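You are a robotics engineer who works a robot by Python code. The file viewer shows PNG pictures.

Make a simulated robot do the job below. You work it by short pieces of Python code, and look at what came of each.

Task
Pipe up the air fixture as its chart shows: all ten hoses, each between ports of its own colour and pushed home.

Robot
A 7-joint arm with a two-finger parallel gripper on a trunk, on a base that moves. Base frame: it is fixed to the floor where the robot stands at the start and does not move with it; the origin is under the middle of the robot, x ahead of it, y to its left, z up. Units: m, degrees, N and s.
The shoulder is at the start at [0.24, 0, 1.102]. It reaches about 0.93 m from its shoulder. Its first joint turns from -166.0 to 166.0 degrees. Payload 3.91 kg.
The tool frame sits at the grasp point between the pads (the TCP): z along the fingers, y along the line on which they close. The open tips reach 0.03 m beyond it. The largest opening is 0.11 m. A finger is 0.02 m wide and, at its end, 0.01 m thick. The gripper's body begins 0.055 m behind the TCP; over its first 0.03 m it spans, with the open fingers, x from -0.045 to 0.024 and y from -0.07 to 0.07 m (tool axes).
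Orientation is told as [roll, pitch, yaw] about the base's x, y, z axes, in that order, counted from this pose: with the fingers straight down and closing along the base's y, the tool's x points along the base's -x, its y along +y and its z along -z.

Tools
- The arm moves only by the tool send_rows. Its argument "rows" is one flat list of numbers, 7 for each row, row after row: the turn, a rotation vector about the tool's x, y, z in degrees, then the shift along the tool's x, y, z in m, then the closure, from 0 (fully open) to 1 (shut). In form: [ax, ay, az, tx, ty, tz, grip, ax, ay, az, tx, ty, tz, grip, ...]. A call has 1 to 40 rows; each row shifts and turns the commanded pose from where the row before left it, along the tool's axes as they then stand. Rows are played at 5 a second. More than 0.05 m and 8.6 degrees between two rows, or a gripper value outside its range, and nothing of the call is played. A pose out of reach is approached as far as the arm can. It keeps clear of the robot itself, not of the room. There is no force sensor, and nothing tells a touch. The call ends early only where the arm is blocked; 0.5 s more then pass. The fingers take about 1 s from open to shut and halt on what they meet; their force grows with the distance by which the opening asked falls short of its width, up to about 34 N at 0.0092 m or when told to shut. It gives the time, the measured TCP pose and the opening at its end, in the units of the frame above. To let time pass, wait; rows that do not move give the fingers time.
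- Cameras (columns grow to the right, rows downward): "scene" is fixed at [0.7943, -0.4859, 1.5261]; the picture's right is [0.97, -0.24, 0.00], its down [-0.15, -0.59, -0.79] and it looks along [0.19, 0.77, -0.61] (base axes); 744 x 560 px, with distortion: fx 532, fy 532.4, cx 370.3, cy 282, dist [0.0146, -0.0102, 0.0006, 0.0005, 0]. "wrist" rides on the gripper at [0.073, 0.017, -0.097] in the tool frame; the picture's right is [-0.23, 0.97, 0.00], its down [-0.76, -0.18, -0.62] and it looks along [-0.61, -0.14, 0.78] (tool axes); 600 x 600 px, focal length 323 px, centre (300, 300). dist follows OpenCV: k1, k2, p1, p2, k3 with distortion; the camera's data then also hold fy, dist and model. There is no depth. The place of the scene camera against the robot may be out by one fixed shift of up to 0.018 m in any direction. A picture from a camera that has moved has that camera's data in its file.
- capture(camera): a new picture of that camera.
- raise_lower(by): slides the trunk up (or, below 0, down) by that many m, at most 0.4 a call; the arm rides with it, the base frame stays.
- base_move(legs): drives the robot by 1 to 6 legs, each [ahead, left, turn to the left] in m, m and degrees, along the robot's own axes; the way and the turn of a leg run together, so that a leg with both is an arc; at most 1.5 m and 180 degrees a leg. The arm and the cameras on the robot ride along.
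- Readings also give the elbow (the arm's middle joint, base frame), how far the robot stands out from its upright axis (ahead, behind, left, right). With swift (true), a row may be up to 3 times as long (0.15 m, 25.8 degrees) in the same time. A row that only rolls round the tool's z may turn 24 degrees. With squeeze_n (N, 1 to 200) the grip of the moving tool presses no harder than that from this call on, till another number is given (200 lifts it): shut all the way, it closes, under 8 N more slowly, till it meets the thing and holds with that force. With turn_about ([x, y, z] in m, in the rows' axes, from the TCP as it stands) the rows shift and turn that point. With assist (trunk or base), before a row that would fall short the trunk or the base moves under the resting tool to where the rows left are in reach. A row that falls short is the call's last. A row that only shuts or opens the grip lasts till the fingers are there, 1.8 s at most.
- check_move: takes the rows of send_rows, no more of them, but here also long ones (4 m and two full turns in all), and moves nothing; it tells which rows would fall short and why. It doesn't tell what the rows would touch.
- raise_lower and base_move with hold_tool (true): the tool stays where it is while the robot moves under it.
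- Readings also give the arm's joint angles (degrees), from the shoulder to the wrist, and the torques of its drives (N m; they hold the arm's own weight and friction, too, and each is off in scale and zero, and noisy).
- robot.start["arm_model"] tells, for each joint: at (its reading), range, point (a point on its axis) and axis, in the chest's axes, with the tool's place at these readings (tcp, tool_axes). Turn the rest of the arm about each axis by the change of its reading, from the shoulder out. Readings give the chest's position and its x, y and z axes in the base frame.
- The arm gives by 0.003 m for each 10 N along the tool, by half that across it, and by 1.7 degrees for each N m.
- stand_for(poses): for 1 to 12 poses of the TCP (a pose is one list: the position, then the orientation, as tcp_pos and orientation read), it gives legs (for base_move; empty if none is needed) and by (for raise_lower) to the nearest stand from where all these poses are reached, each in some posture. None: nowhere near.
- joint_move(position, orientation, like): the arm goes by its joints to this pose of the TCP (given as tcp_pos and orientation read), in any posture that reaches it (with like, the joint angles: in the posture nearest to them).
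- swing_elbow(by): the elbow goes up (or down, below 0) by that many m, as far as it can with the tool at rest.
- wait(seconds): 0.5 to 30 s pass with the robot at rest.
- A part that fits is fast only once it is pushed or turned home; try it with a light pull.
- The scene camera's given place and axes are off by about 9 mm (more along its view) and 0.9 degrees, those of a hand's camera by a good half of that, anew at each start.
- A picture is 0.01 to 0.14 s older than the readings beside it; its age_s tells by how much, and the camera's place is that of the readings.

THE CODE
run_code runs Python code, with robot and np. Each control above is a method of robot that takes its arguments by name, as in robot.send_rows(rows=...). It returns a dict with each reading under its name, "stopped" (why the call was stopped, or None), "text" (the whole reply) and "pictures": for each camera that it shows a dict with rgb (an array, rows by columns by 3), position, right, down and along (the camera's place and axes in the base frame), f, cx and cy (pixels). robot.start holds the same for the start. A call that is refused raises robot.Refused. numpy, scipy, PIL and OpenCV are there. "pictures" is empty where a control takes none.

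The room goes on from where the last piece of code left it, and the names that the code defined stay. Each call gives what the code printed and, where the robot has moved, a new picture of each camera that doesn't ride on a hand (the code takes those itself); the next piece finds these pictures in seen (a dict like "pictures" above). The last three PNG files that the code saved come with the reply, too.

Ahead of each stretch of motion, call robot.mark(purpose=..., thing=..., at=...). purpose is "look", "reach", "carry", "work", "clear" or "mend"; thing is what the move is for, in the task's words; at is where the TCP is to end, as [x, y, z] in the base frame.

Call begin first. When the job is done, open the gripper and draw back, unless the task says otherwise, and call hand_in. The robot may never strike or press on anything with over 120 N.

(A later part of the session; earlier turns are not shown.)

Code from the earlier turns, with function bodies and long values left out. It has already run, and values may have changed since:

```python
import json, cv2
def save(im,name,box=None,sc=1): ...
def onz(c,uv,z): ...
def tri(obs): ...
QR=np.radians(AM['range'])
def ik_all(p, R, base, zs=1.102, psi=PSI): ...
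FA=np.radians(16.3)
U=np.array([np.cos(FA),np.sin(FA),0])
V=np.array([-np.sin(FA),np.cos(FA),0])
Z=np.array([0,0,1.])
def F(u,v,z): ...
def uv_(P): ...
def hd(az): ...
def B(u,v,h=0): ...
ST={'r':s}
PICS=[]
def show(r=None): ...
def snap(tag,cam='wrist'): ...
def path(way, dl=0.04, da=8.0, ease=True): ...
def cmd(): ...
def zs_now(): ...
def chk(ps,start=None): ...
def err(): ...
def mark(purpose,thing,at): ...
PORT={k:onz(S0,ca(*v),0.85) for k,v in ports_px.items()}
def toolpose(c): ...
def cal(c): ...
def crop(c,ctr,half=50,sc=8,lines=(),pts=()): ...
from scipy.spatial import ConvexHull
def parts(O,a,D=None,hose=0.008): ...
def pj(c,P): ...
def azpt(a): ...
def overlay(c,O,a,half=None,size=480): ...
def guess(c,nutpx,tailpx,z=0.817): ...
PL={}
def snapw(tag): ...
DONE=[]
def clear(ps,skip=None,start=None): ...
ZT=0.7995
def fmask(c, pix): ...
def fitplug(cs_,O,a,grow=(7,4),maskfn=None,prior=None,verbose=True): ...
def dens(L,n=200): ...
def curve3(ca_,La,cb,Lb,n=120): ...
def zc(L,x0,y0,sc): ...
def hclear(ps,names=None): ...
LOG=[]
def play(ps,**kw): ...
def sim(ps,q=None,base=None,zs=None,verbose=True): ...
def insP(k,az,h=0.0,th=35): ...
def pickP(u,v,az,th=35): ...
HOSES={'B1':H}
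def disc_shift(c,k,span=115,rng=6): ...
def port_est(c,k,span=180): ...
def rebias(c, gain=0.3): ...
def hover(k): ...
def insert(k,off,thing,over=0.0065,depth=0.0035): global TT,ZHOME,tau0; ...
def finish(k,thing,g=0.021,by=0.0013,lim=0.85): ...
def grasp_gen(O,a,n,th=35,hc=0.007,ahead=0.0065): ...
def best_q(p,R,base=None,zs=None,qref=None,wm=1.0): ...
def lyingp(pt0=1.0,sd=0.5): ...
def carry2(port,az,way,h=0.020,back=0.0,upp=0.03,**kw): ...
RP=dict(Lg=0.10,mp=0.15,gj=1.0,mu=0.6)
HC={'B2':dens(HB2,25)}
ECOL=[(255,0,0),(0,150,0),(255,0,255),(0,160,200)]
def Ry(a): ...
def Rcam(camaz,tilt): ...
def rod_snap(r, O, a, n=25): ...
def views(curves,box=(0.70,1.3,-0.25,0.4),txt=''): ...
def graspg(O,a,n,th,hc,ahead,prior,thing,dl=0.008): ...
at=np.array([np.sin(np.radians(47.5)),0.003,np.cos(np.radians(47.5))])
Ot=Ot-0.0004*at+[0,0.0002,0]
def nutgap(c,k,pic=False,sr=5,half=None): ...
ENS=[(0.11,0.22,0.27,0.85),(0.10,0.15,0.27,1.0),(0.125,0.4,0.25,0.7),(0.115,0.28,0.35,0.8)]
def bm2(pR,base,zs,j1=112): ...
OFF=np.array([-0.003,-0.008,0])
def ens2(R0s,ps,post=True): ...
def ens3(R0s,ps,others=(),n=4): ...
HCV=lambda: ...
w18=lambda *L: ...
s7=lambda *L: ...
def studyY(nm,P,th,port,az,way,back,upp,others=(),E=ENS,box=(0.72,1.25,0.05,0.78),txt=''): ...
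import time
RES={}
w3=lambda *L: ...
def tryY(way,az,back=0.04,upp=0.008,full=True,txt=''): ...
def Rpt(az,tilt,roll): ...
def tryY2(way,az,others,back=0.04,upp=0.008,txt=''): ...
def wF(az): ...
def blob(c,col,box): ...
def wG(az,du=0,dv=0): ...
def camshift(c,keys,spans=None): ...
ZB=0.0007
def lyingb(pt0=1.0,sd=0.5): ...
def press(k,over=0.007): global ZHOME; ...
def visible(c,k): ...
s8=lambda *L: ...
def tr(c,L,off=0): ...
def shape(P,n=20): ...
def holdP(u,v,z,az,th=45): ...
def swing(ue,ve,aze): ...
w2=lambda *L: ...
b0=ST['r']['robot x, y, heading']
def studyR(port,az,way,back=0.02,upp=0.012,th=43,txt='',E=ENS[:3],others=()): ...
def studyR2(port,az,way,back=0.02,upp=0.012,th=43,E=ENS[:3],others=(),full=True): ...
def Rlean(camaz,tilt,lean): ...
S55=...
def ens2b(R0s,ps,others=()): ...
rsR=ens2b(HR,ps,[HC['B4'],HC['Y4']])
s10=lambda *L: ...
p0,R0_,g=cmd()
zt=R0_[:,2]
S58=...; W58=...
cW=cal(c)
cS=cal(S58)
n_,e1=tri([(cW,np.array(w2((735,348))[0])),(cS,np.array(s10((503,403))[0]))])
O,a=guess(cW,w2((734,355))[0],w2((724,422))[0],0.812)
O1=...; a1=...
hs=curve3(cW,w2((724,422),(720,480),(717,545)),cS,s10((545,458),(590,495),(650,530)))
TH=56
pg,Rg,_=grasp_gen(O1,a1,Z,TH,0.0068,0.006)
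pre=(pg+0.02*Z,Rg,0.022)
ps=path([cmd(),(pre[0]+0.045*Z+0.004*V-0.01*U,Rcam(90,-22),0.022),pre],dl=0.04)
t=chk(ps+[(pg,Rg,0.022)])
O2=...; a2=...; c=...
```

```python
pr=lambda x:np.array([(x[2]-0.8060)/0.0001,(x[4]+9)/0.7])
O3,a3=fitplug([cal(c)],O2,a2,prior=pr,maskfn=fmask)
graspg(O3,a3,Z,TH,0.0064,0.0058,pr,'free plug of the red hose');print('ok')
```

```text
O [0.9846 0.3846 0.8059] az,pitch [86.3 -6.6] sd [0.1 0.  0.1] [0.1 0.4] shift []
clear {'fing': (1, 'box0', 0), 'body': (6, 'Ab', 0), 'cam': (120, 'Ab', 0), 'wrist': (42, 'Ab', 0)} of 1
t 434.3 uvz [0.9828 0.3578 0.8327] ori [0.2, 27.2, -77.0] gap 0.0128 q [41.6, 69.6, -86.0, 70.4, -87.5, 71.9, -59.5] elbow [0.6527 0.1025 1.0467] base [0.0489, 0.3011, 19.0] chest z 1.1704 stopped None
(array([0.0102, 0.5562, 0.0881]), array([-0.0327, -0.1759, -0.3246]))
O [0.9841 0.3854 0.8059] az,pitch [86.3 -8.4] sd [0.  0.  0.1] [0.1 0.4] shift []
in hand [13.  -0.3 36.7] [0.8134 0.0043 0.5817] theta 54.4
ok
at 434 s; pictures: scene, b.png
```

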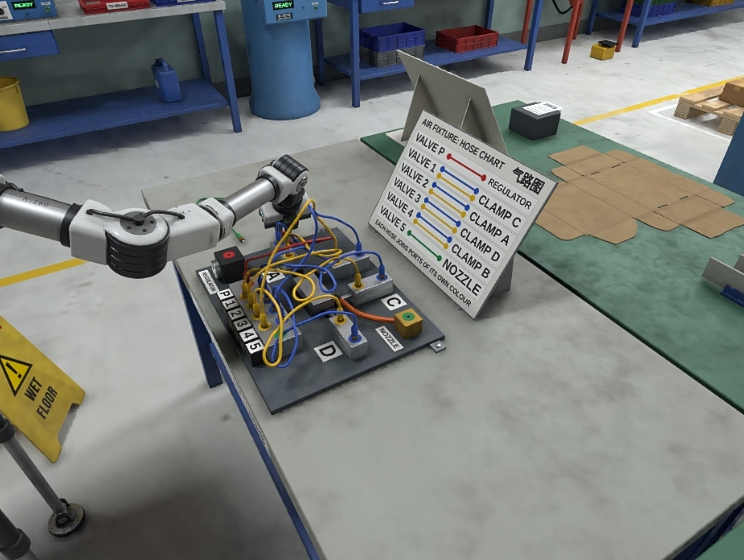

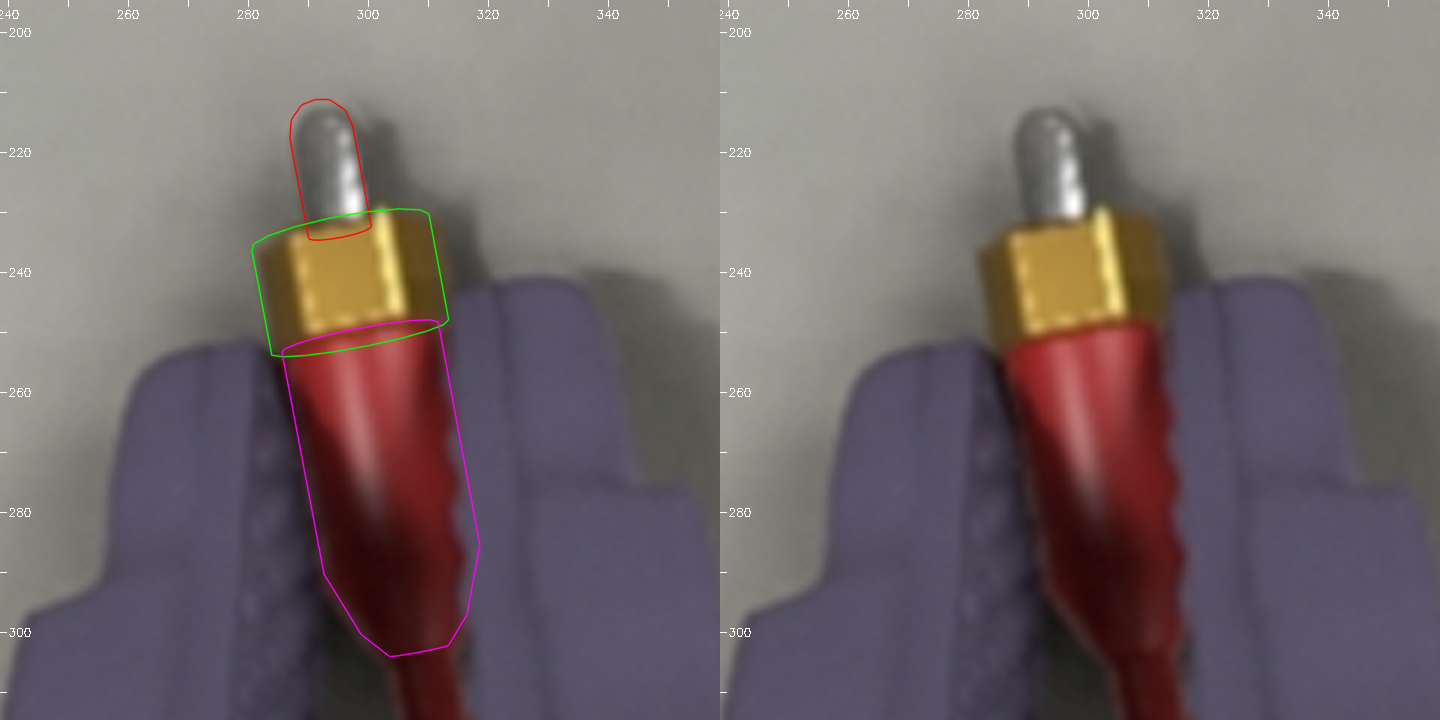

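```python
HC['Y4']=dens(np.array([[0.813,0.099,0.885],[0.816,0.099,0.915],[0.84,0.103,0.94],[0.89,0.115,0.94],[0.94,0.125,0.935],[0.99,0.12,0.93],[0.97,0.14,0.925],[0.945,0.17,0.93],[0.942,0.21,0.925],[0.942,0.224,0.905],[0.942,0.224,0.88]]),25);HOSES['Y4']=np.array([F(*p) for p in HC['Y4']])
p0,R0_,_=cmd();u0,v0,z0=uv_(p0);Oh=p0+R0_@Ot;ah=R0_@at
RSR=[]
for e,r in zip(ENS,rsR):
    RP.update(zip(('Lg','mp','mu','gj'),e));RSR.append(rod_snap(r,Oh,ah))
RP.update(zip(('Lg','mp','mu','gj'),ENS[0]))
T=[views(HCV()+[(r.nodes(),c_) for r,c_ in zip(RSR,ECOL)],box=(0.66,1.1,0.0,0.45))]
for az in (-45,-80):
    way=[((u0,v0+0.008,0.87),Rcam(87,-25)),((0.975,0.385,0.98),Rcam(90,-8)),((0.91,0.37,1.08),Rcam(90+0.5*(90+az),22)),(tuple(uv_(PORT['R']-0.05*hd(az)+0.16*Z)),Rcam(180+az,48))]
    ps=carry2('R',az,way,back=0.003,upp=0.03);sim(ps);clear(ps[2:]);hclear(ps,['B4','Y4']);RES['R2',az]=ps
    o_=ens3(RSR,ps,[HC['B4'],HC['Y4'],HC['Y1'],HC['B3']]);T.append(views(HCV()+[(r.nodes(),c_) for r,c_ in zip(o_,ECOL)],box=(0.66,1.1,0.0,0.45),txt=str(az)))
save(np.hstack(T),'a.png',None,1.2)
```

```text
n 17 q [  39.  102. -121.  130. -135.  102.  -36.] margin 10 (j4 row 13) maxstep 11 arm clear 96 ('elbow', '1y', 0) elbow [0.67 0.1  1.23]
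clear {'fing': (21, 'box3', 14), 'body': (66, 'box3', 14), 'cam': (90, 'box0', 14), 'wrist': (125, 'box3', 14)} of 15
hose clear {'B4': (17, 'body', 0, [0.94, 0.27, 0.9]), 'Y4': (56, 'body', 0, [0.94, 0.22, 0.92])}
n 15 q [  29.  100. -119.  109. -107.  112.  -18.] margin 0 (j6 row 10) maxstep 9 arm clear 96 ('elbow', '1y', 0) elbow [0.7  0.15 1.22]
clear {'fing': (21, 'box3', 12), 'body': (78, 'box3', 12), 'cam': (90, 'box0', 12), 'wrist': (142, 'box3', 12)} of 13
hose clear {'B4': (17, 'body', 0, [0.94, 0.27, 0.9]), 'Y4': (56, 'body', 0, [0.94, 0.22, 0.92])}
at 434 s; pictures: a.png
```

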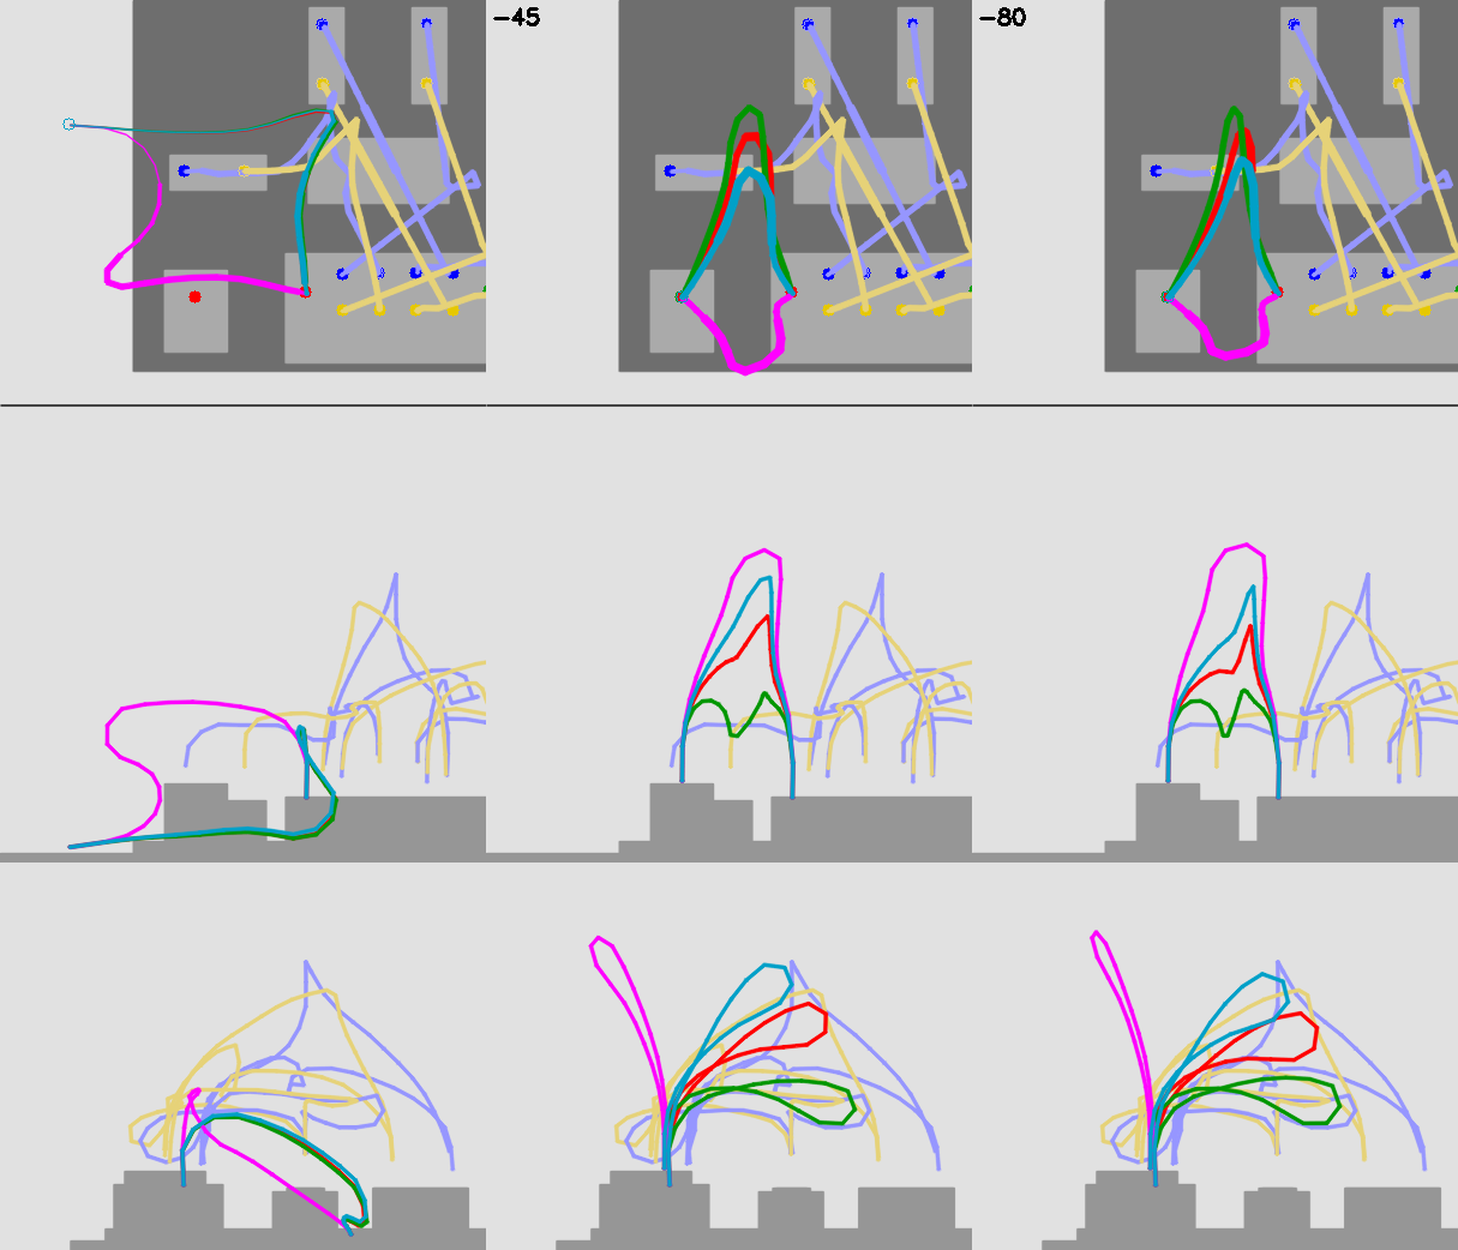

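```python
ps=RES['R2',-45];t=chk(ps);print(t)
if t.startswith('every'):
    mark('carry','red hose plug to the regulator',ps[-1][0]);play(ps);show();print(err());c,o=hover('R');W60=c;S60=PICS[-1];save(S60['rgb'],'b.png',(160,150,400,340),5.5)
    print([ (k,disc_shift(c,k,100,8)) for k in ('P','Ab') if visible(c,k)])
```

```text
every row is in reach
t 438.1 uvz [0.8095 0.2844 0.9171] ori [-0.4, -54.3, -28.2] gap 0.0128 q [38.7, 104.8, -122.2, 130.1, -133.1, 100.1, -34.6] elbow [0.6763 0.1086 1.2424] base [0.0489, 0.3011, 19.0] chest z 1.1681 stopped None
(array([ 0.5311, -0.4393,  0.9882]), array([-0.1065,  0.1248, -0.1521]))
port R shift px [-1.9  0.5] contrast 36 est-map [-0.7 -0.6  0.1]
tip-port [ 0.9  0.4 10.3] tilt [-0.  0.]
[]
at 438 s; pictures: scene, a.png, b.png
```

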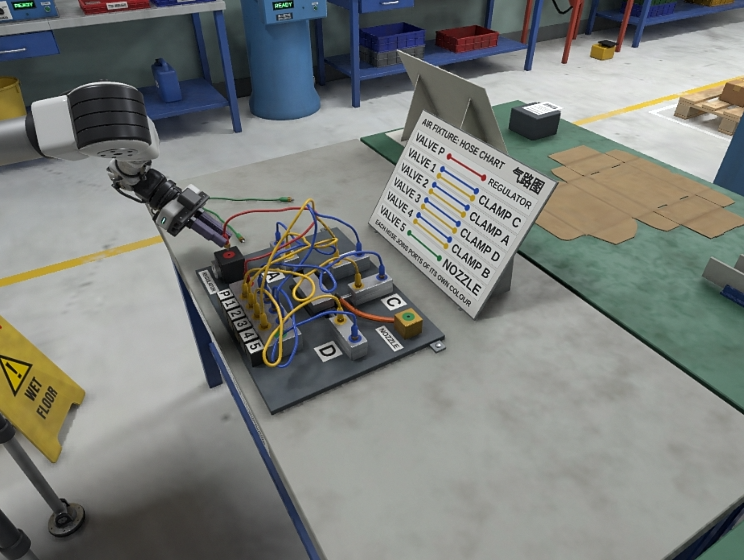

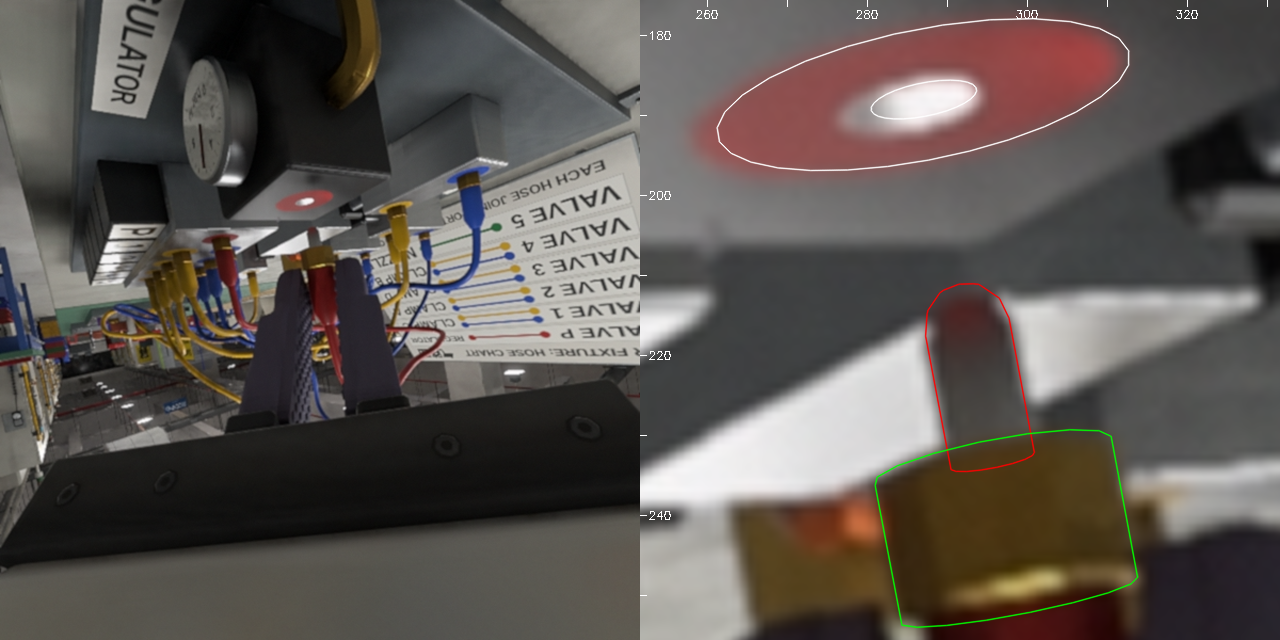

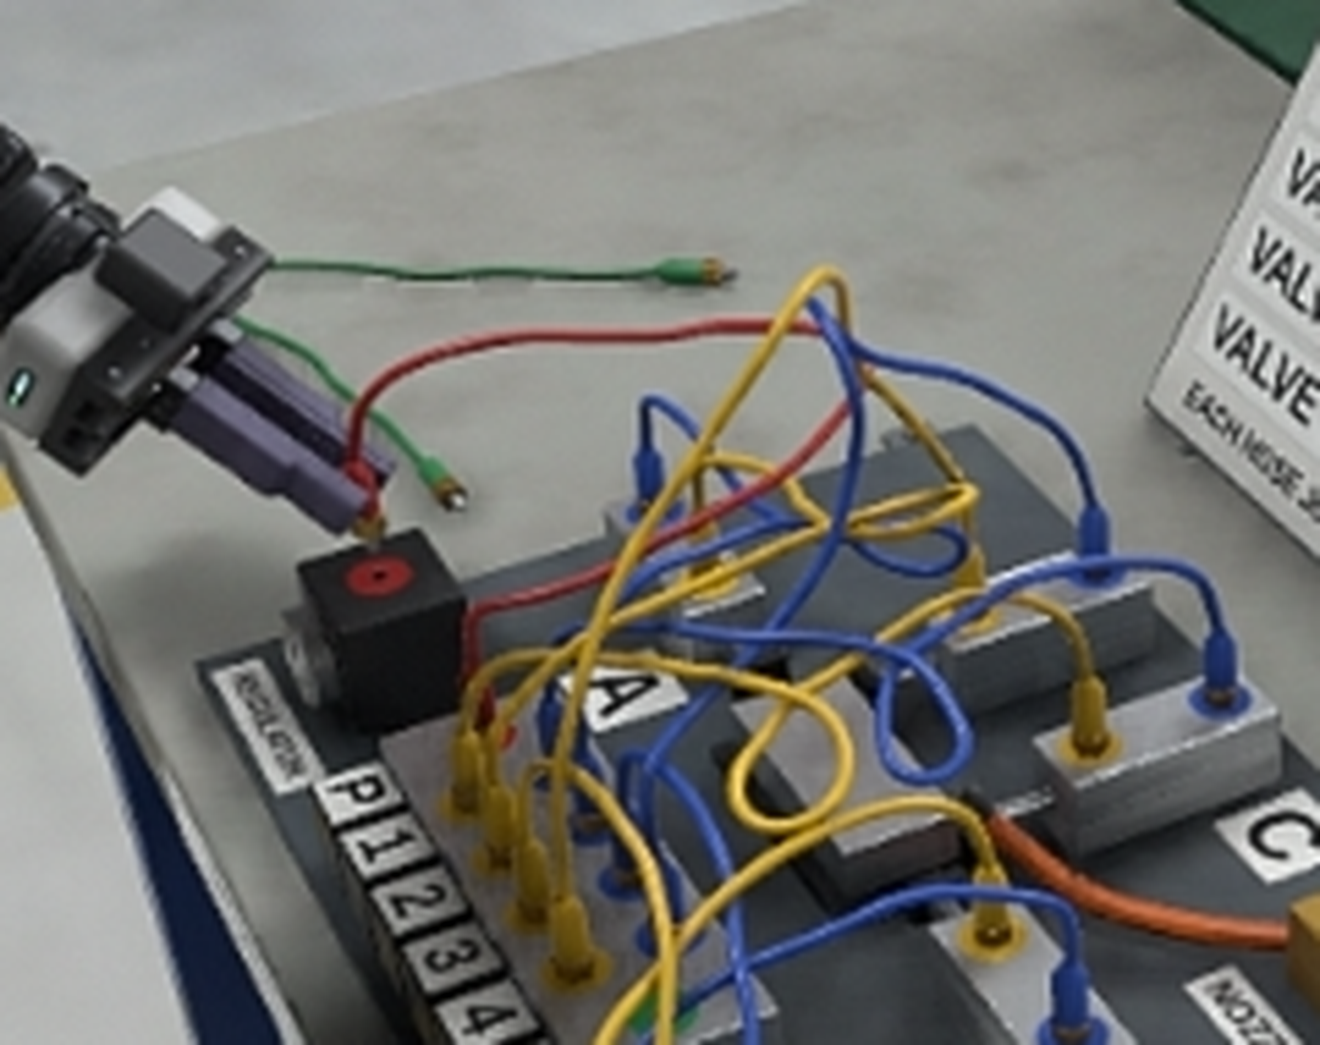

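```python
cS=cal(S60);sh,v=disc_shift(S60,'R',180,3);print('scene disc shift',sh,v)
p_,R_=toolpose(W60);P_=port_est(W60,'R');Ow=p_+R_@Ot+(PORT['R']-P_);aw=R_@at
L=[]
for (n,Pp),col in zip(parts(Ow,aw)[:3],[(0,255,255),(0,255,0),(255,0,255)]):
    u=pj(cS,Pp)+sh;h=ConvexHull(u).vertices;L.append((u[np.r_[h,h[0]]],col))
an=np.linspace(0,2*np.pi,40);L.append((pj(cS,PORT['R']+0.0118*np.c_[np.cos(an),np.sin(an),0*an])+sh,(255,255,255)))
imgs=[snap('h','scene')['rgb'].astype(float) for _ in range(4)];cA=dict(S60);cA['rgb']=np.uint8(np.mean(imgs,0))
ctr=pj(cS,PORT['R']+0.025*Z);save(np.hstack([crop(cA,ctr,20,20,L),crop(cA,ctr,20,20)]),'a.png')
```

```text
scene disc shift [-0.1  0.2] 17.806072
port R shift px [-1.9  0.5] contrast 36 est-map [-0.7 -0.6  0.1]
at 439 s; pictures: a.png
```

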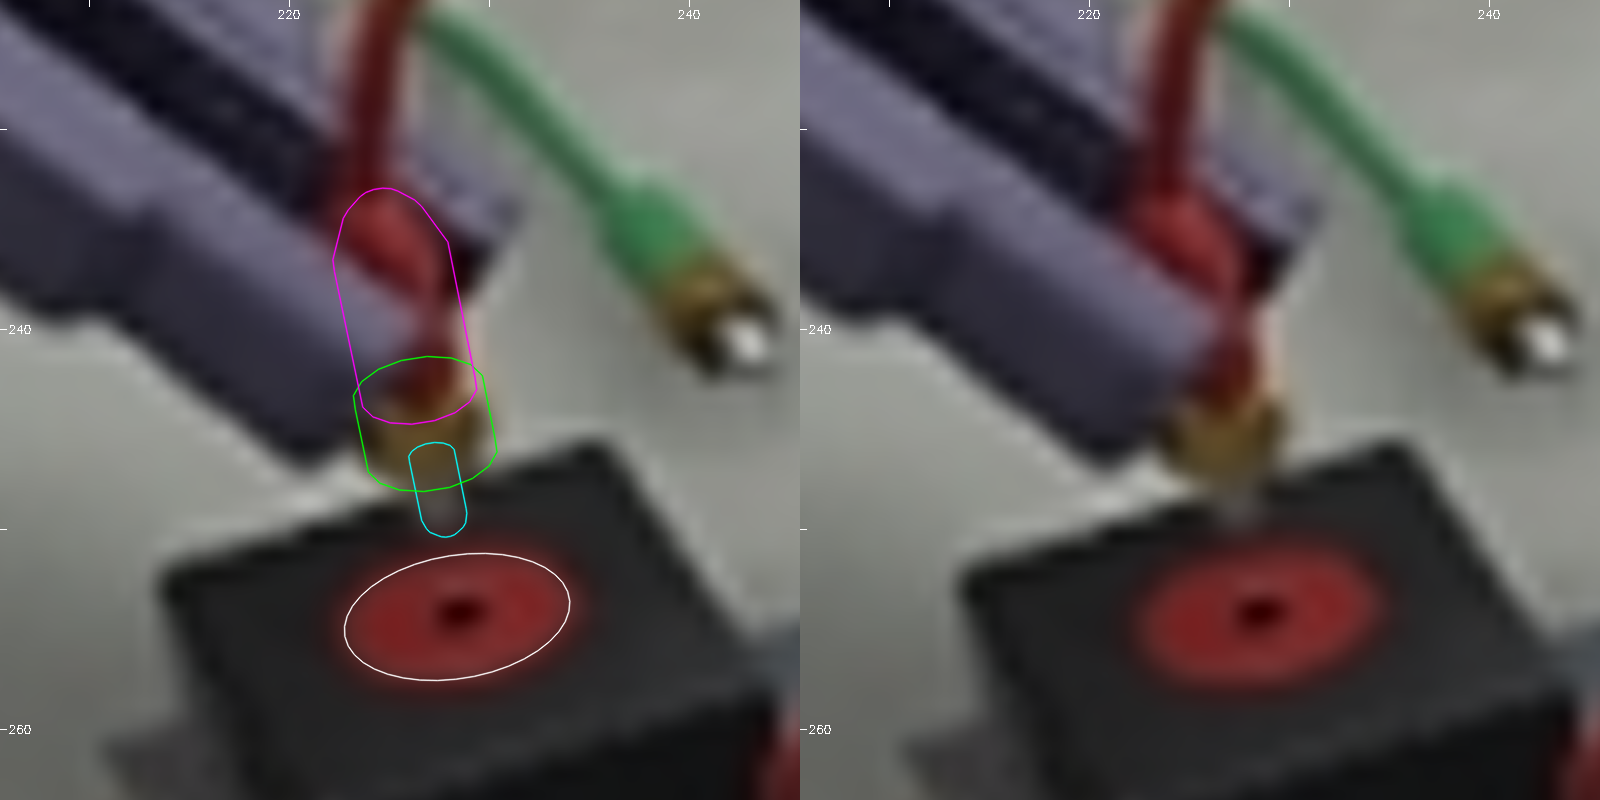

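```python
ok=insert('R',o-0.0005*hd(-45)+0.0003*Z,'red hose plug into the regulator',over=0.0075);print(ok,nutgap(PICS[-1],'R'))
```

```text
enter err [ 0.  -0.4  1.7] force [ 1.1 -1.1  1.7] seat 8.0 edges [-0.8, 1.0] GAP 7.9 fingers 0.0128
press err [ 0.6 -0.2  8.8] force [-0.5 -2.2 15.9] seat -0.0 edges [-0.9, -1.5] GAP 1.2 fingers 0.0128
True (np.float64(0.3), 9, 0.69)
at 441 s; pictures: scene, a.png
```

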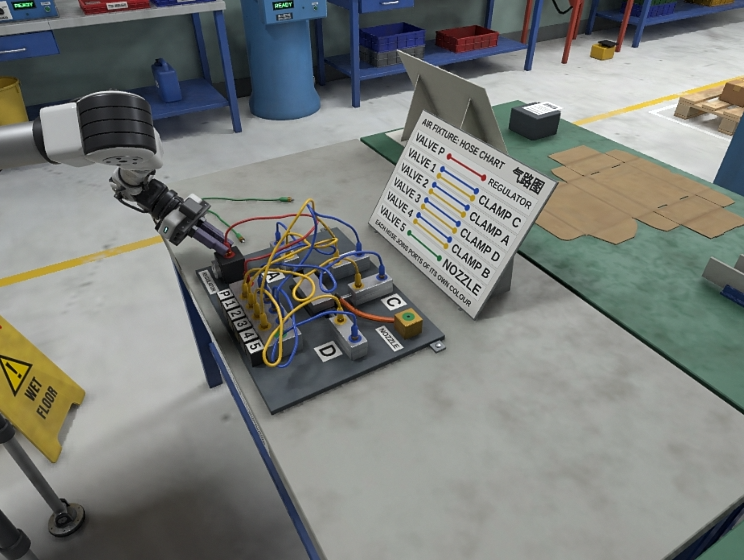

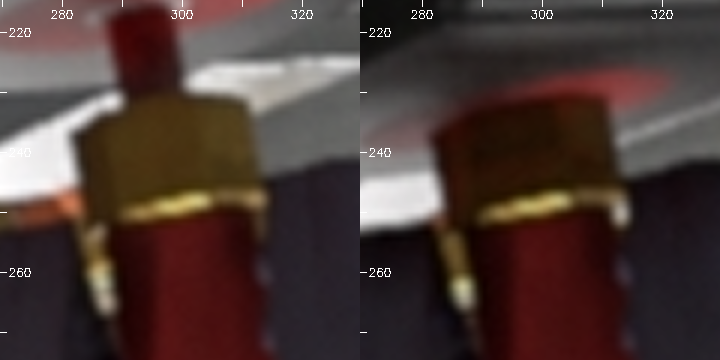

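```python
ok=finish('R','red hose plug in the regulator',g=0.022,by=0.0018);print(ok,nutgap(PICS[-2],'R'),nutgap(PICS[-1],'R'),len(DONE));W61=PICS[-1]
save(np.hstack([nutgap(PICS[i],'R',pic=True,half=30) for i in (-3,-2,-1)]+[nutgap(W61,k,pic=True,half=20 if k=='Ab' else 15) [:300,:300] if k!='Ab' else np.pad(nutgap(W61,k,pic=True,half=20),((0,20),(0,0),(0,0))) for k in ('Ab','P')]),'b.png',None,1.3)
S61=snap('s','scene');save(S61['rgb'],'c.png',(160,150,440,420),5)
```

```text
pull err [ 0.6 -0.9 -0.4] force [ 2.1 -1.5 -2.6] seat -0.1 edges [-0.9, -1.5] GAP 1.1 fingers 0.0128
open err [ 1.7 -0.7  0.9] force [ 0.9 -0.7 -1.2] seat 1.4 edges [0.4, 0.1] GAP 1.15 fingers 0.0229
True (np.float64(0.3), 10, 0.66) (np.float64(0.25), 10, 0.76) 18
at 443 s; pictures: scene, a.png, b.png, c.png
```

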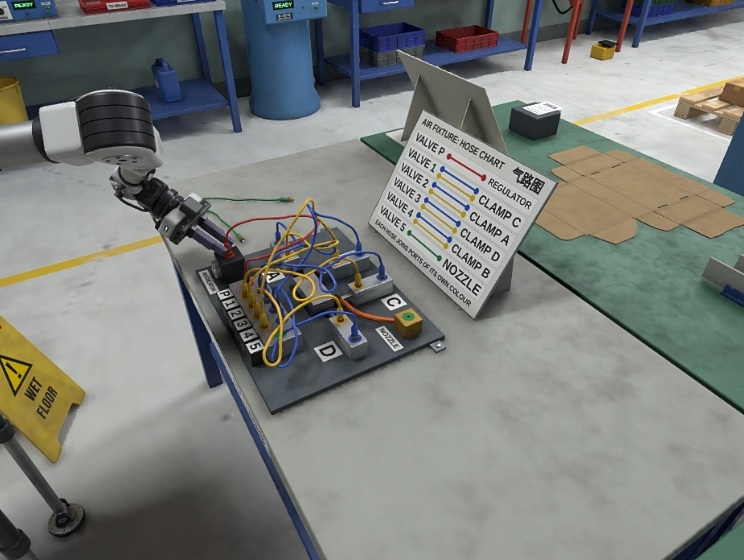

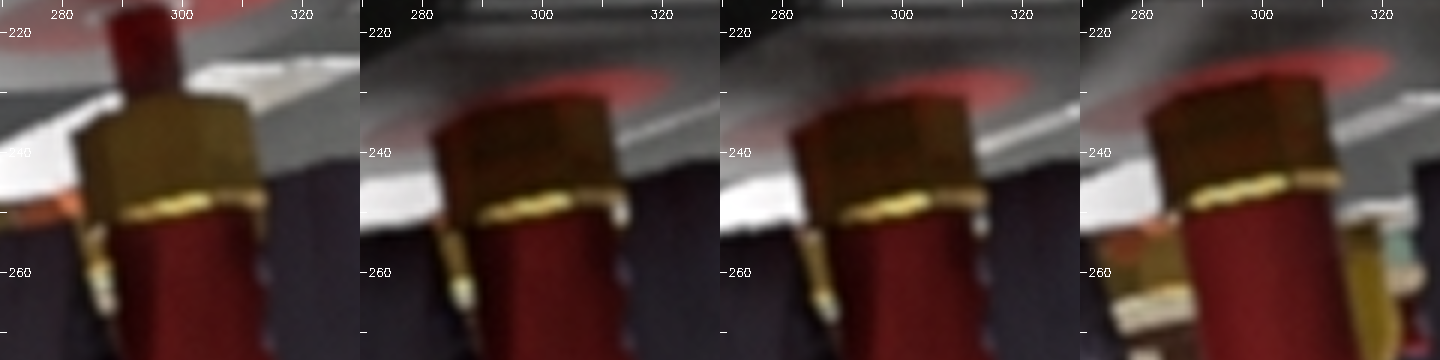

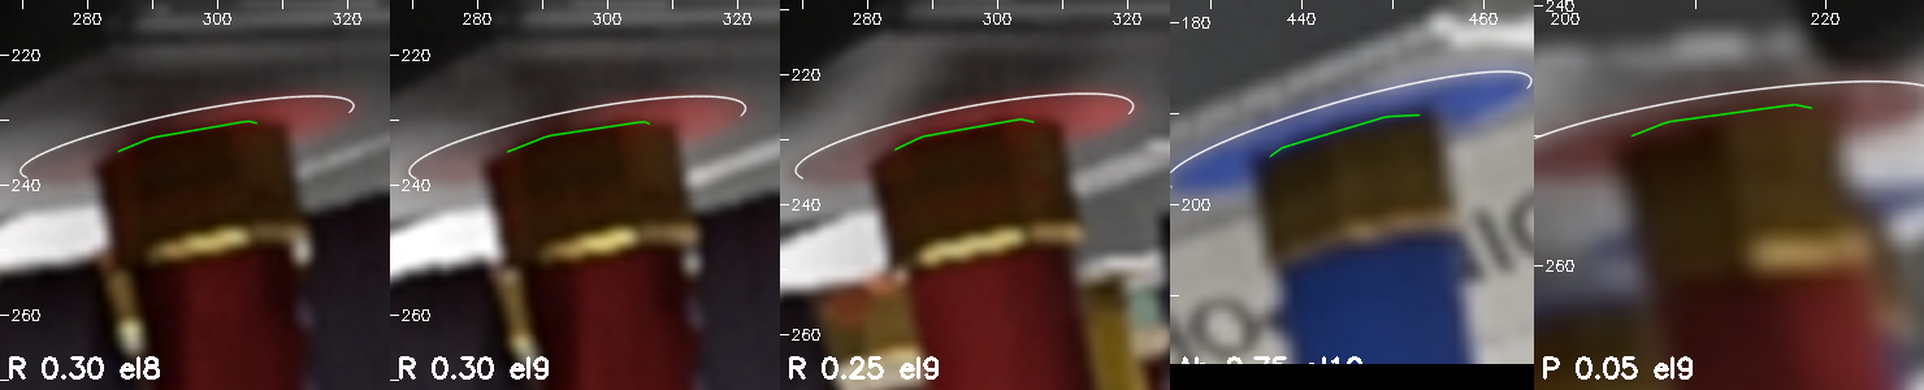

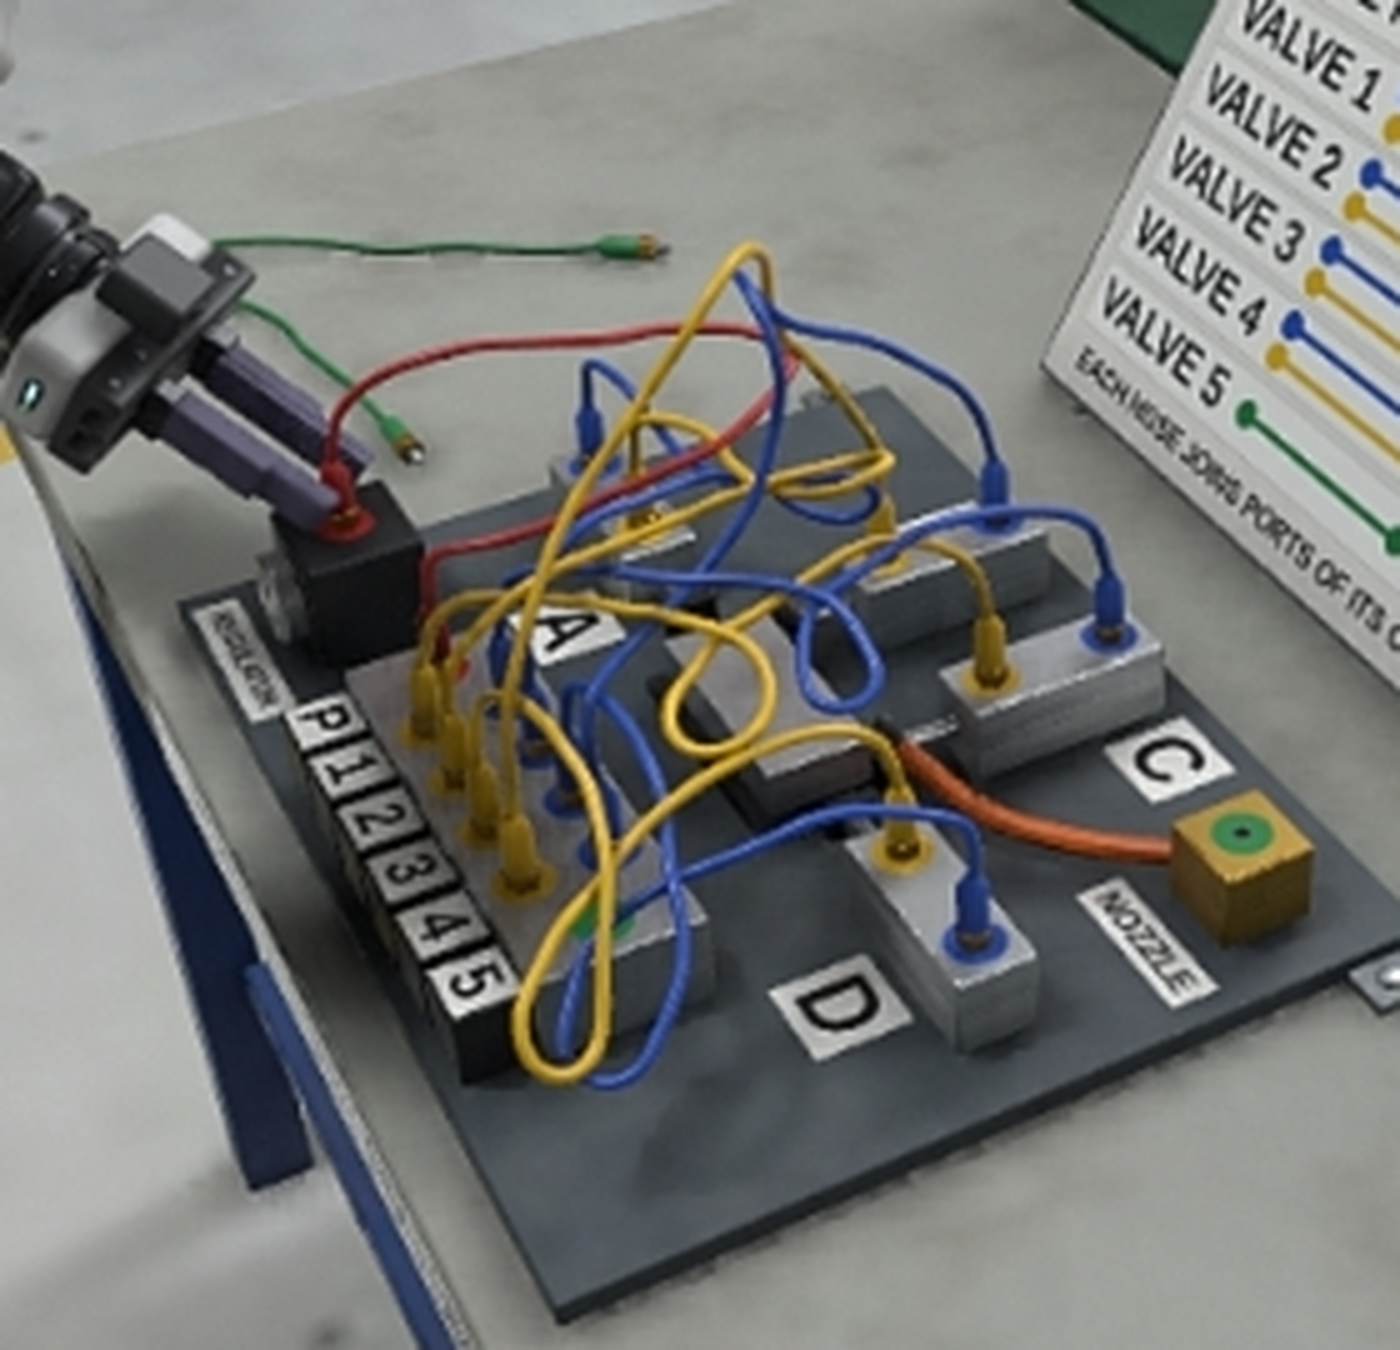

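```python
def qs(pR,base,zs):
    Q,EL=ik_all(pR[0],pR[1],base,zs)
    if not len(Q): return None
    m=(Q[:,2]<0)&(Q[:,5]>0)&(Q[:,1]>0)&(EL[:,2]>0.95)
    if not m.any(): return None
    Q=Q[m];M=np.minimum(Q-np.degrees(QR[:,0]),np.degrees(QR[:,1])-Q);M[:,3]=np.minimum(np.minimum(M[:,3],Q[:,3]-20),150-Q[:,3]);M[:,0]=np.minimum(M[:,0],120-Q[:,0]);j=np.argmax(M.min(1));return int(M[j].min()),Q[j].round()
tests={'5':insP('5',8,0,38),'5f':(insP('5',8,0.025,38)[0]-0.04*U,insP('5',8,0.02,38)[1]),'td':(F(0.88,-0.22,1.2),Rcam(185,36)),'pk':pickP(0.985,-0.23,-80,45),'N45':insP('N',45,0,45),'N70':insP('N',70,0,45),'N90':insP('N',90,0,45),'N120':insP('N',120,0,45)}
t0=time.time()
for zs in (1.168,):
  for u in (0.13,0.19,0.25):
    for v in (0.10,-0.02,-0.14):
      for h in (-15,0,15):
        b=B(u,v,h);r={k:qs(p,b,zs) for k,p in tests.items()};print(zs,u,v,h,{k:(x[0] if x else -9) for k,x in r.items()})
print(time.time()-t0)
```

```text
1.168 0.13 0.1 -15 {'5': 13, '5f': 5, 'td': 6, 'pk': 30, 'N45': 41, 'N70': 13, 'N90': -9, 'N120': -9}
1.168 0.13 0.1 0 {'5': 15, '5f': 7, 'td': -9, 'pk': 31, 'N45': 40, 'N70': -9, 'N90': -9, 'N120': -9}
1.168 0.13 0.1 15 {'5': 19, '5f': 14, 'td': 6, 'pk': 31, 'N45': 23, 'N70': -9, 'N90': -9, 'N120': -9}
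1.168 0.13 -0.02 -15 {'5': 13, '5f': 5, 'td': 24, 'pk': 26, 'N45': 29, 'N70': 34, 'N90': -9, 'N120': -9}
1.168 0.13 -0.02 0 {'5': 11, '5f': 3, 'td': 15, 'pk': 27, 'N45': 35, 'N70': 30, 'N90': -9, 'N120': -9}
1.168 0.13 -0.02 15 {'5': 13, '5f': 5, 'td': 5, 'pk': 30, 'N45': 42, 'N70': 12, 'N90': -9, 'N120': -9}
1.168 0.13 -0.14 -15 {'5': 20, '5f': 13, 'td': 26, 'pk': 22, 'N45': 16, 'N70': 40, 'N90': 10, 'N120': -9}
1.168 0.13 -0.14 0 {'5': 15, '5f': 7, 'td': 27, 'pk': 23, 'N45': 21, 'N70': 41, 'N90': 12, 'N120': -9}
1.168 0.13 -0.14 15 {'5': 13, '5f': 5, 'td': 24, 'pk': 26, 'N45': 29, 'N70': 33, 'N90': -9, 'N120': -9}
1.168 0.19 0.1 -15 {'5': 4, '5f': -9, 'td': 7, 'pk': 27, 'N45': 38, 'N70': 41, 'N90': 12, 'N120': -9}
1.168 0.19 0.1 0 {'5': 6, '5f': -9, 'td': -9, 'pk': 29, 'N45': 44, 'N70': 32, 'N90': -9, 'N120': -9}
1.168 0.19 0.1 15 {'5': 12, '5f': 5, 'td': 5, 'pk': 30, 'N45': 41, 'N70': 7, 'N90': -9, 'N120': -9}
1.168 0.19 -0.02 -15 {'5': 4, '5f': -9, 'td': 26, 'pk': 23, 'N45': 24, 'N70': 51, 'N90': 34, 'N120': -9}
1.168 0.19 -0.02 0 {'5': 1, '5f': -9, 'td': 17, 'pk': 25, 'N45': 30, 'N70': 50, 'N90': 29, 'N120': -9}
1.168 0.19 -0.02 15 {'5': 4, '5f': -9, 'td': 7, 'pk': 28, 'N45': 38, 'N70': 40, 'N90': 11, 'N120': -9}
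1.168 0.19 -0.14 -15 {'5': 12, '5f': 5, 'td': 21, 'pk': 21, 'N45': 14, 'N70': 41, 'N90': 41, 'N120': -9}
1.168 0.19 -0.14 0 {'5': 5, '5f': -9, 'td': 22, 'pk': 21, 'N45': 16, 'N70': 45, 'N90': 42, 'N120': -9}
1.168 0.19 -0.14 15 {'5': 3, '5f': -9, 'td': 24, 'pk': 23, 'N45': 24, 'N70': 51, 'N90': 34, 'N120': -9}
1.168 0.25 0.1 -15 {'5': -9, '5f': -9, 'td': 8, 'pk': 24, 'N45': 33, 'N70': 49, 'N90': 39, 'N120': -9}
1.168 0.25 0.1 0 {'5': -9, '5f': -9, 'td': 0, 'pk': 27, 'N45': 40, 'N70': 46, 'N90': 31, 'N120': -9}
1.168 0.25 0.1 15 {'5': 4, '5f': -9, 'td': -1, 'pk': 28, 'N45': 31, 'N70': 36, 'N90': 3, 'N120': -9}
1.168 0.25 -0.02 -15 {'5': -9, '5f': -9, 'td': 17, 'pk': 21, 'N45': 15, 'N70': 47, 'N90': 45, 'N120': 26}
1.168 0.25 -0.02 0 {'5': -9, '5f': -9, 'td': 18, 'pk': 23, 'N45': 25, 'N70': 51, 'N90': 42, 'N120': 22}
1.168 0.25 -0.02 15 {'5': -9, '5f': -9, 'td': 7, 'pk': 25, 'N45': 32, 'N70': 38, 'N90': 39, 'N120': -9}
1.168 0.25 -0.14 -15 {'5': 4, '5f': -9, 'td': 12, 'pk': 16, 'N45': 26, 'N70': 35, 'N90': 50, 'N120': 32}
1.168 0.25 -0.14 0 {'5': -9, '5f': -9, 'td': 13, 'pk': 18, 'N45': 19, 'N70': 40, 'N90': 48, 'N120': 32}
1.168 0.25 -0.14 15 {'5': -9, '5f': -9, 'td': 18, 'pk': 21, 'N45': 15, 'N70': 42, 'N90': 45, 'N120': 25}
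0.41768503189086914
at 443 s; pictures: none, as the robot has not moved
```

```python
seenb=[]
for L in LOG:
    b=L['base'];x=(tuple(uv_(np.r_[b[0],b[1],0])[:2].round(2)),round(b[2]-np.degrees(FA)),round(L['zs'],2))
    if not seenb or seenb[-1][:2]!=x[:2]: seenb.append(x)
print([(tuple(map(float,a)),b,c) for a,b,c in seenb]);print({k:v for k,v in ST['r'].items() if 'stand' in k or 'out' in k})
b0=ST['r']['robot x, y, heading']
for zs in (1.168,1.23,1.28):
    print(zs,[(u,qs((F(u,0.47,1.34),Rcam(178,38)),b0,zs)) for u in (0.66,0.70)])
    for b in ((0.11,-0.08,-8),(0.10,-0.02,-12),(0.13,-0.12,-12)):
        r={k:qs(p,B(*b),zs) for k,p in tests.items()};print('  ',b,{k:(x[0] if x else -9) for k,x in r.items()},r['5'][1],r['pk'][1],r['N45'][1])
print({k:HC[k][::2].round(3).tolist() for k in ('Y2','B2')})
```

```text
[((0.32, -0.12), 0, 1.1), ((0.19, -0.28), 0, 1.11), ((0.37, -0.32), 0, 1.1), ((0.25, 0.28), 24, 1.1), ((0.13, 0.28), 3, 1.1)]
{"joints allow a turn about the tool's z of": [230.0, -150.0], 'stands out': [0.716, 0.34, 0.34, 0.34]}
1.168 [(0.66, None), (0.7, (1, array([ 39., 123., -47., 118., -79., 110., -89.])))]
   (0.11, -0.08, -8) {'5': 17, '5f': 9, 'td': 27, 'pk': 26, 'N45': 29, 'N70': 30, 'N90': -9, 'N120': -9} [  34.  103. -118.  130. -142.   60.  -79.] [  17.   88. -120.   67. -117.   89.  130.] [  33.   94. -118.   75.  -50.   23.  143.]
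   (0.1, -0.02, -12) {'5': 18, '5f': 9, 'td': 21, 'pk': 27, 'N45': 33, 'N70': 19, 'N90': -9, 'N120': -9} [  37.  103. -118.  129. -143.   55.  -85.] [  16.   85. -116.   63. -122.   88.  125.] [  32.   87. -110.   68.  -55.   31.  139.]
   (0.13, -0.12, -12) {'5': 17, '5f': 10, 'td': 27, 'pk': 23, 'N45': 20, 'N70': 41, 'N90': 11, 'N120': -9} [  21.  103. -118.  129. -141.   65.  -72.] [   8.   89. -120.   70. -114.   92.  136.] [  23.  100. -126.   81.  -46.   14.  150.]
1.23 [(0.66, (3, array([ 36., 118., -48., 130., -79., 111., -77.]))), (0.7, (5, array([ 39., 119., -52., 126., -82., 106., -83.])))]
   (0.11, -0.08, -8) {'5': 12, '5f': 12, 'td': 30, 'pk': 28, 'N45': 33, 'N70': 22, 'N90': -9, 'N120': -9} [  31.   97. -126.  125. -152.   59.  -75.] [  15.   79. -118.   59. -123.   86.  129.] [  17.   40.  -31.   69. -131.   70.  137.]
   (0.1, -0.02, -12) {'5': 12, '5f': 11, 'td': 24, 'pk': 30, 'N45': 39, 'N70': 6, 'N90': -9, 'N120': -9} [  39.   89. -121.  124. -152.   58.  -90.] [  14.   77. -114.   55. -129.   85.  123.] [  18.   44.  -35.   63. -124.   68.  133.]
   (0.13, -0.12, -12) {'5': 15, '5f': 14, 'td': 27, 'pk': 25, 'N45': 27, 'N70': 34, 'N90': -9, 'N120': -9} [  12.  104. -131.  125. -148.   60.  -60.] [   7.   80. -119.   62. -121.   90.  135.] [  11.   36.  -33.   76. -135.   69.  144.]
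1.28 [(0.66, (6, array([ 36., 115., -53., 136., -82., 108., -72.]))), (0.7, (8, array([ 39., 116., -57., 133., -86., 104., -79.])))]
   (0.11, -0.08, -8) {'5': 6, '5f': 5, 'td': 30, 'pk': 30, 'N45': 37, 'N70': 11, 'N90': -9, 'N120': -9} [  29.   92. -131.  120. -158.   58.  -72.] [  12.   72. -115.   50. -129.   84.  127.] [  20.   40.  -37.   63. -126.   62.  134.]
   (0.1, -0.02, -12) {'5': 5, '5f': 4, 'td': 25, 'pk': 25, 'N45': 35, 'N70': -9, 'N90': -9, 'N120': -9} [  40.   81. -124.  120. -158.   58.  -92.] [   9.   73. -118.   45. -126.   78.  124.] [  28.   75. -109.   56.  -53.   30.  126.]
   (0.13, -0.12, -12) {'5': 9, '5f': 10, 'td': 24, 'pk': 27, 'N45': 30, 'N70': 26, 'N90': -9, 'N120': -9} [   9.   98. -136.  120. -154.   60.  -57.] [   4.   72. -116.   54. -127.   88.  133.] [  14.   36.  -41.   70. -131.   61.  142.]
{'Y2': [[0.812, 0.063, 0.885], [0.815, 0.059, 0.92], [0.82, 0.028, 0.934], [0.828, -0.007, 0.928], [0.821, -0.041, 0.918], [0.808, -0.07, 0.9], [0.781, -0.08, 0.892], [0.791, -0.057, 0.914], [0.822, -0.04, 0.923], [0.855, -0.025, 0.926], [0.889, -0.016, 0.92], [0.924, -0.022, 0.911], [0.942, -0.022, 0.882]], 'B2': [[0.848, 0.037, 0.872], [0.847, 0.036, 0.912], [0.863, 0.044, 0.945], [0.897, 0.061, 0.96], [0.927, 0.076, 0.981], [0.943, 0.084, 1.017], [0.943, 0.084, 1.059], [0.96, 0.092, 1.028], [0.987, 0.106, 1.003], [1.015, 0.12, 0.978], [1.041, 0.133, 0.951], [1.062, 0.143, 0.92], [1.076, 0.15, 0.883]]}
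at 443 s; pictures: none, as the robot has not moved
```

```python
for zs in (1.23,1.26):
    print(zs,[((u,z),qs((F(u,0.40,z),Rcam(180,43)),b0,zs)) for u,z in ((0.72,1.36),(0.75,1.36),(0.75,1.39))])
cS=cal(S55)
gs=tr(cS,zc([(557,1085),(525,1052),(480,1010),(440,975),(415,957),(380,943),(355,925),(350,908),(375,893),(440,893),(520,901),(600,897),(680,900),(722,898),(768,898)],120,0,4.5),OFF);print(gs.round(3))
O,a=fitplug([cal(W58)],*guess(cal(W58),w2((505,310))[0],w2((493,230))[0],0.806),prior=lyingp(),maskfn=fmask);PL['Ga']=(O,a)
```

```text
1.23 [((0.72, 1.36), (8, array([ 55., 115., -45., 130., -85., 102., -95.]))), ((0.75, 1.36), (11, array([ 52., 112., -48., 127., -90., 104., -99.]))), ((0.75, 1.39), (9, array([  51.,  114.,  -45.,  123.,  -88.,  105., -101.])))]
1.26 [((0.72, 1.36), (10, array([ 55., 113., -48., 134., -87., 101., -93.]))), ((0.75, 1.36), (12, array([ 52., 110., -50., 131., -92., 102., -96.]))), ((0.75, 1.39), (11, array([ 52., 112., -48., 127., -90., 104., -99.])))]
[[0.889 0.386 0.804]
 [0.884 0.426 0.804]
 [0.876 0.481 0.804]
 [0.868 0.529 0.804]
 [0.862 0.556 0.804]
 [0.848 0.582 0.804]
 [0.841 0.61  0.804]
 [0.844 0.632 0.804]
 [0.863 0.642 0.804]
 [0.897 0.623 0.804]
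 [0.936 0.589 0.804]
 [0.979 0.569 0.804]
 [1.02  0.542 0.804]
 [1.043 0.531 0.804]
 [1.067 0.517 0.804]]
O [0.889  0.3972 0.8061] az,pitch [-86.5   1.1] sd [0.1 0.1 0.1] [0.3 0.5] shift []
at 443 s; pictures: none, as the robot has not moved
```

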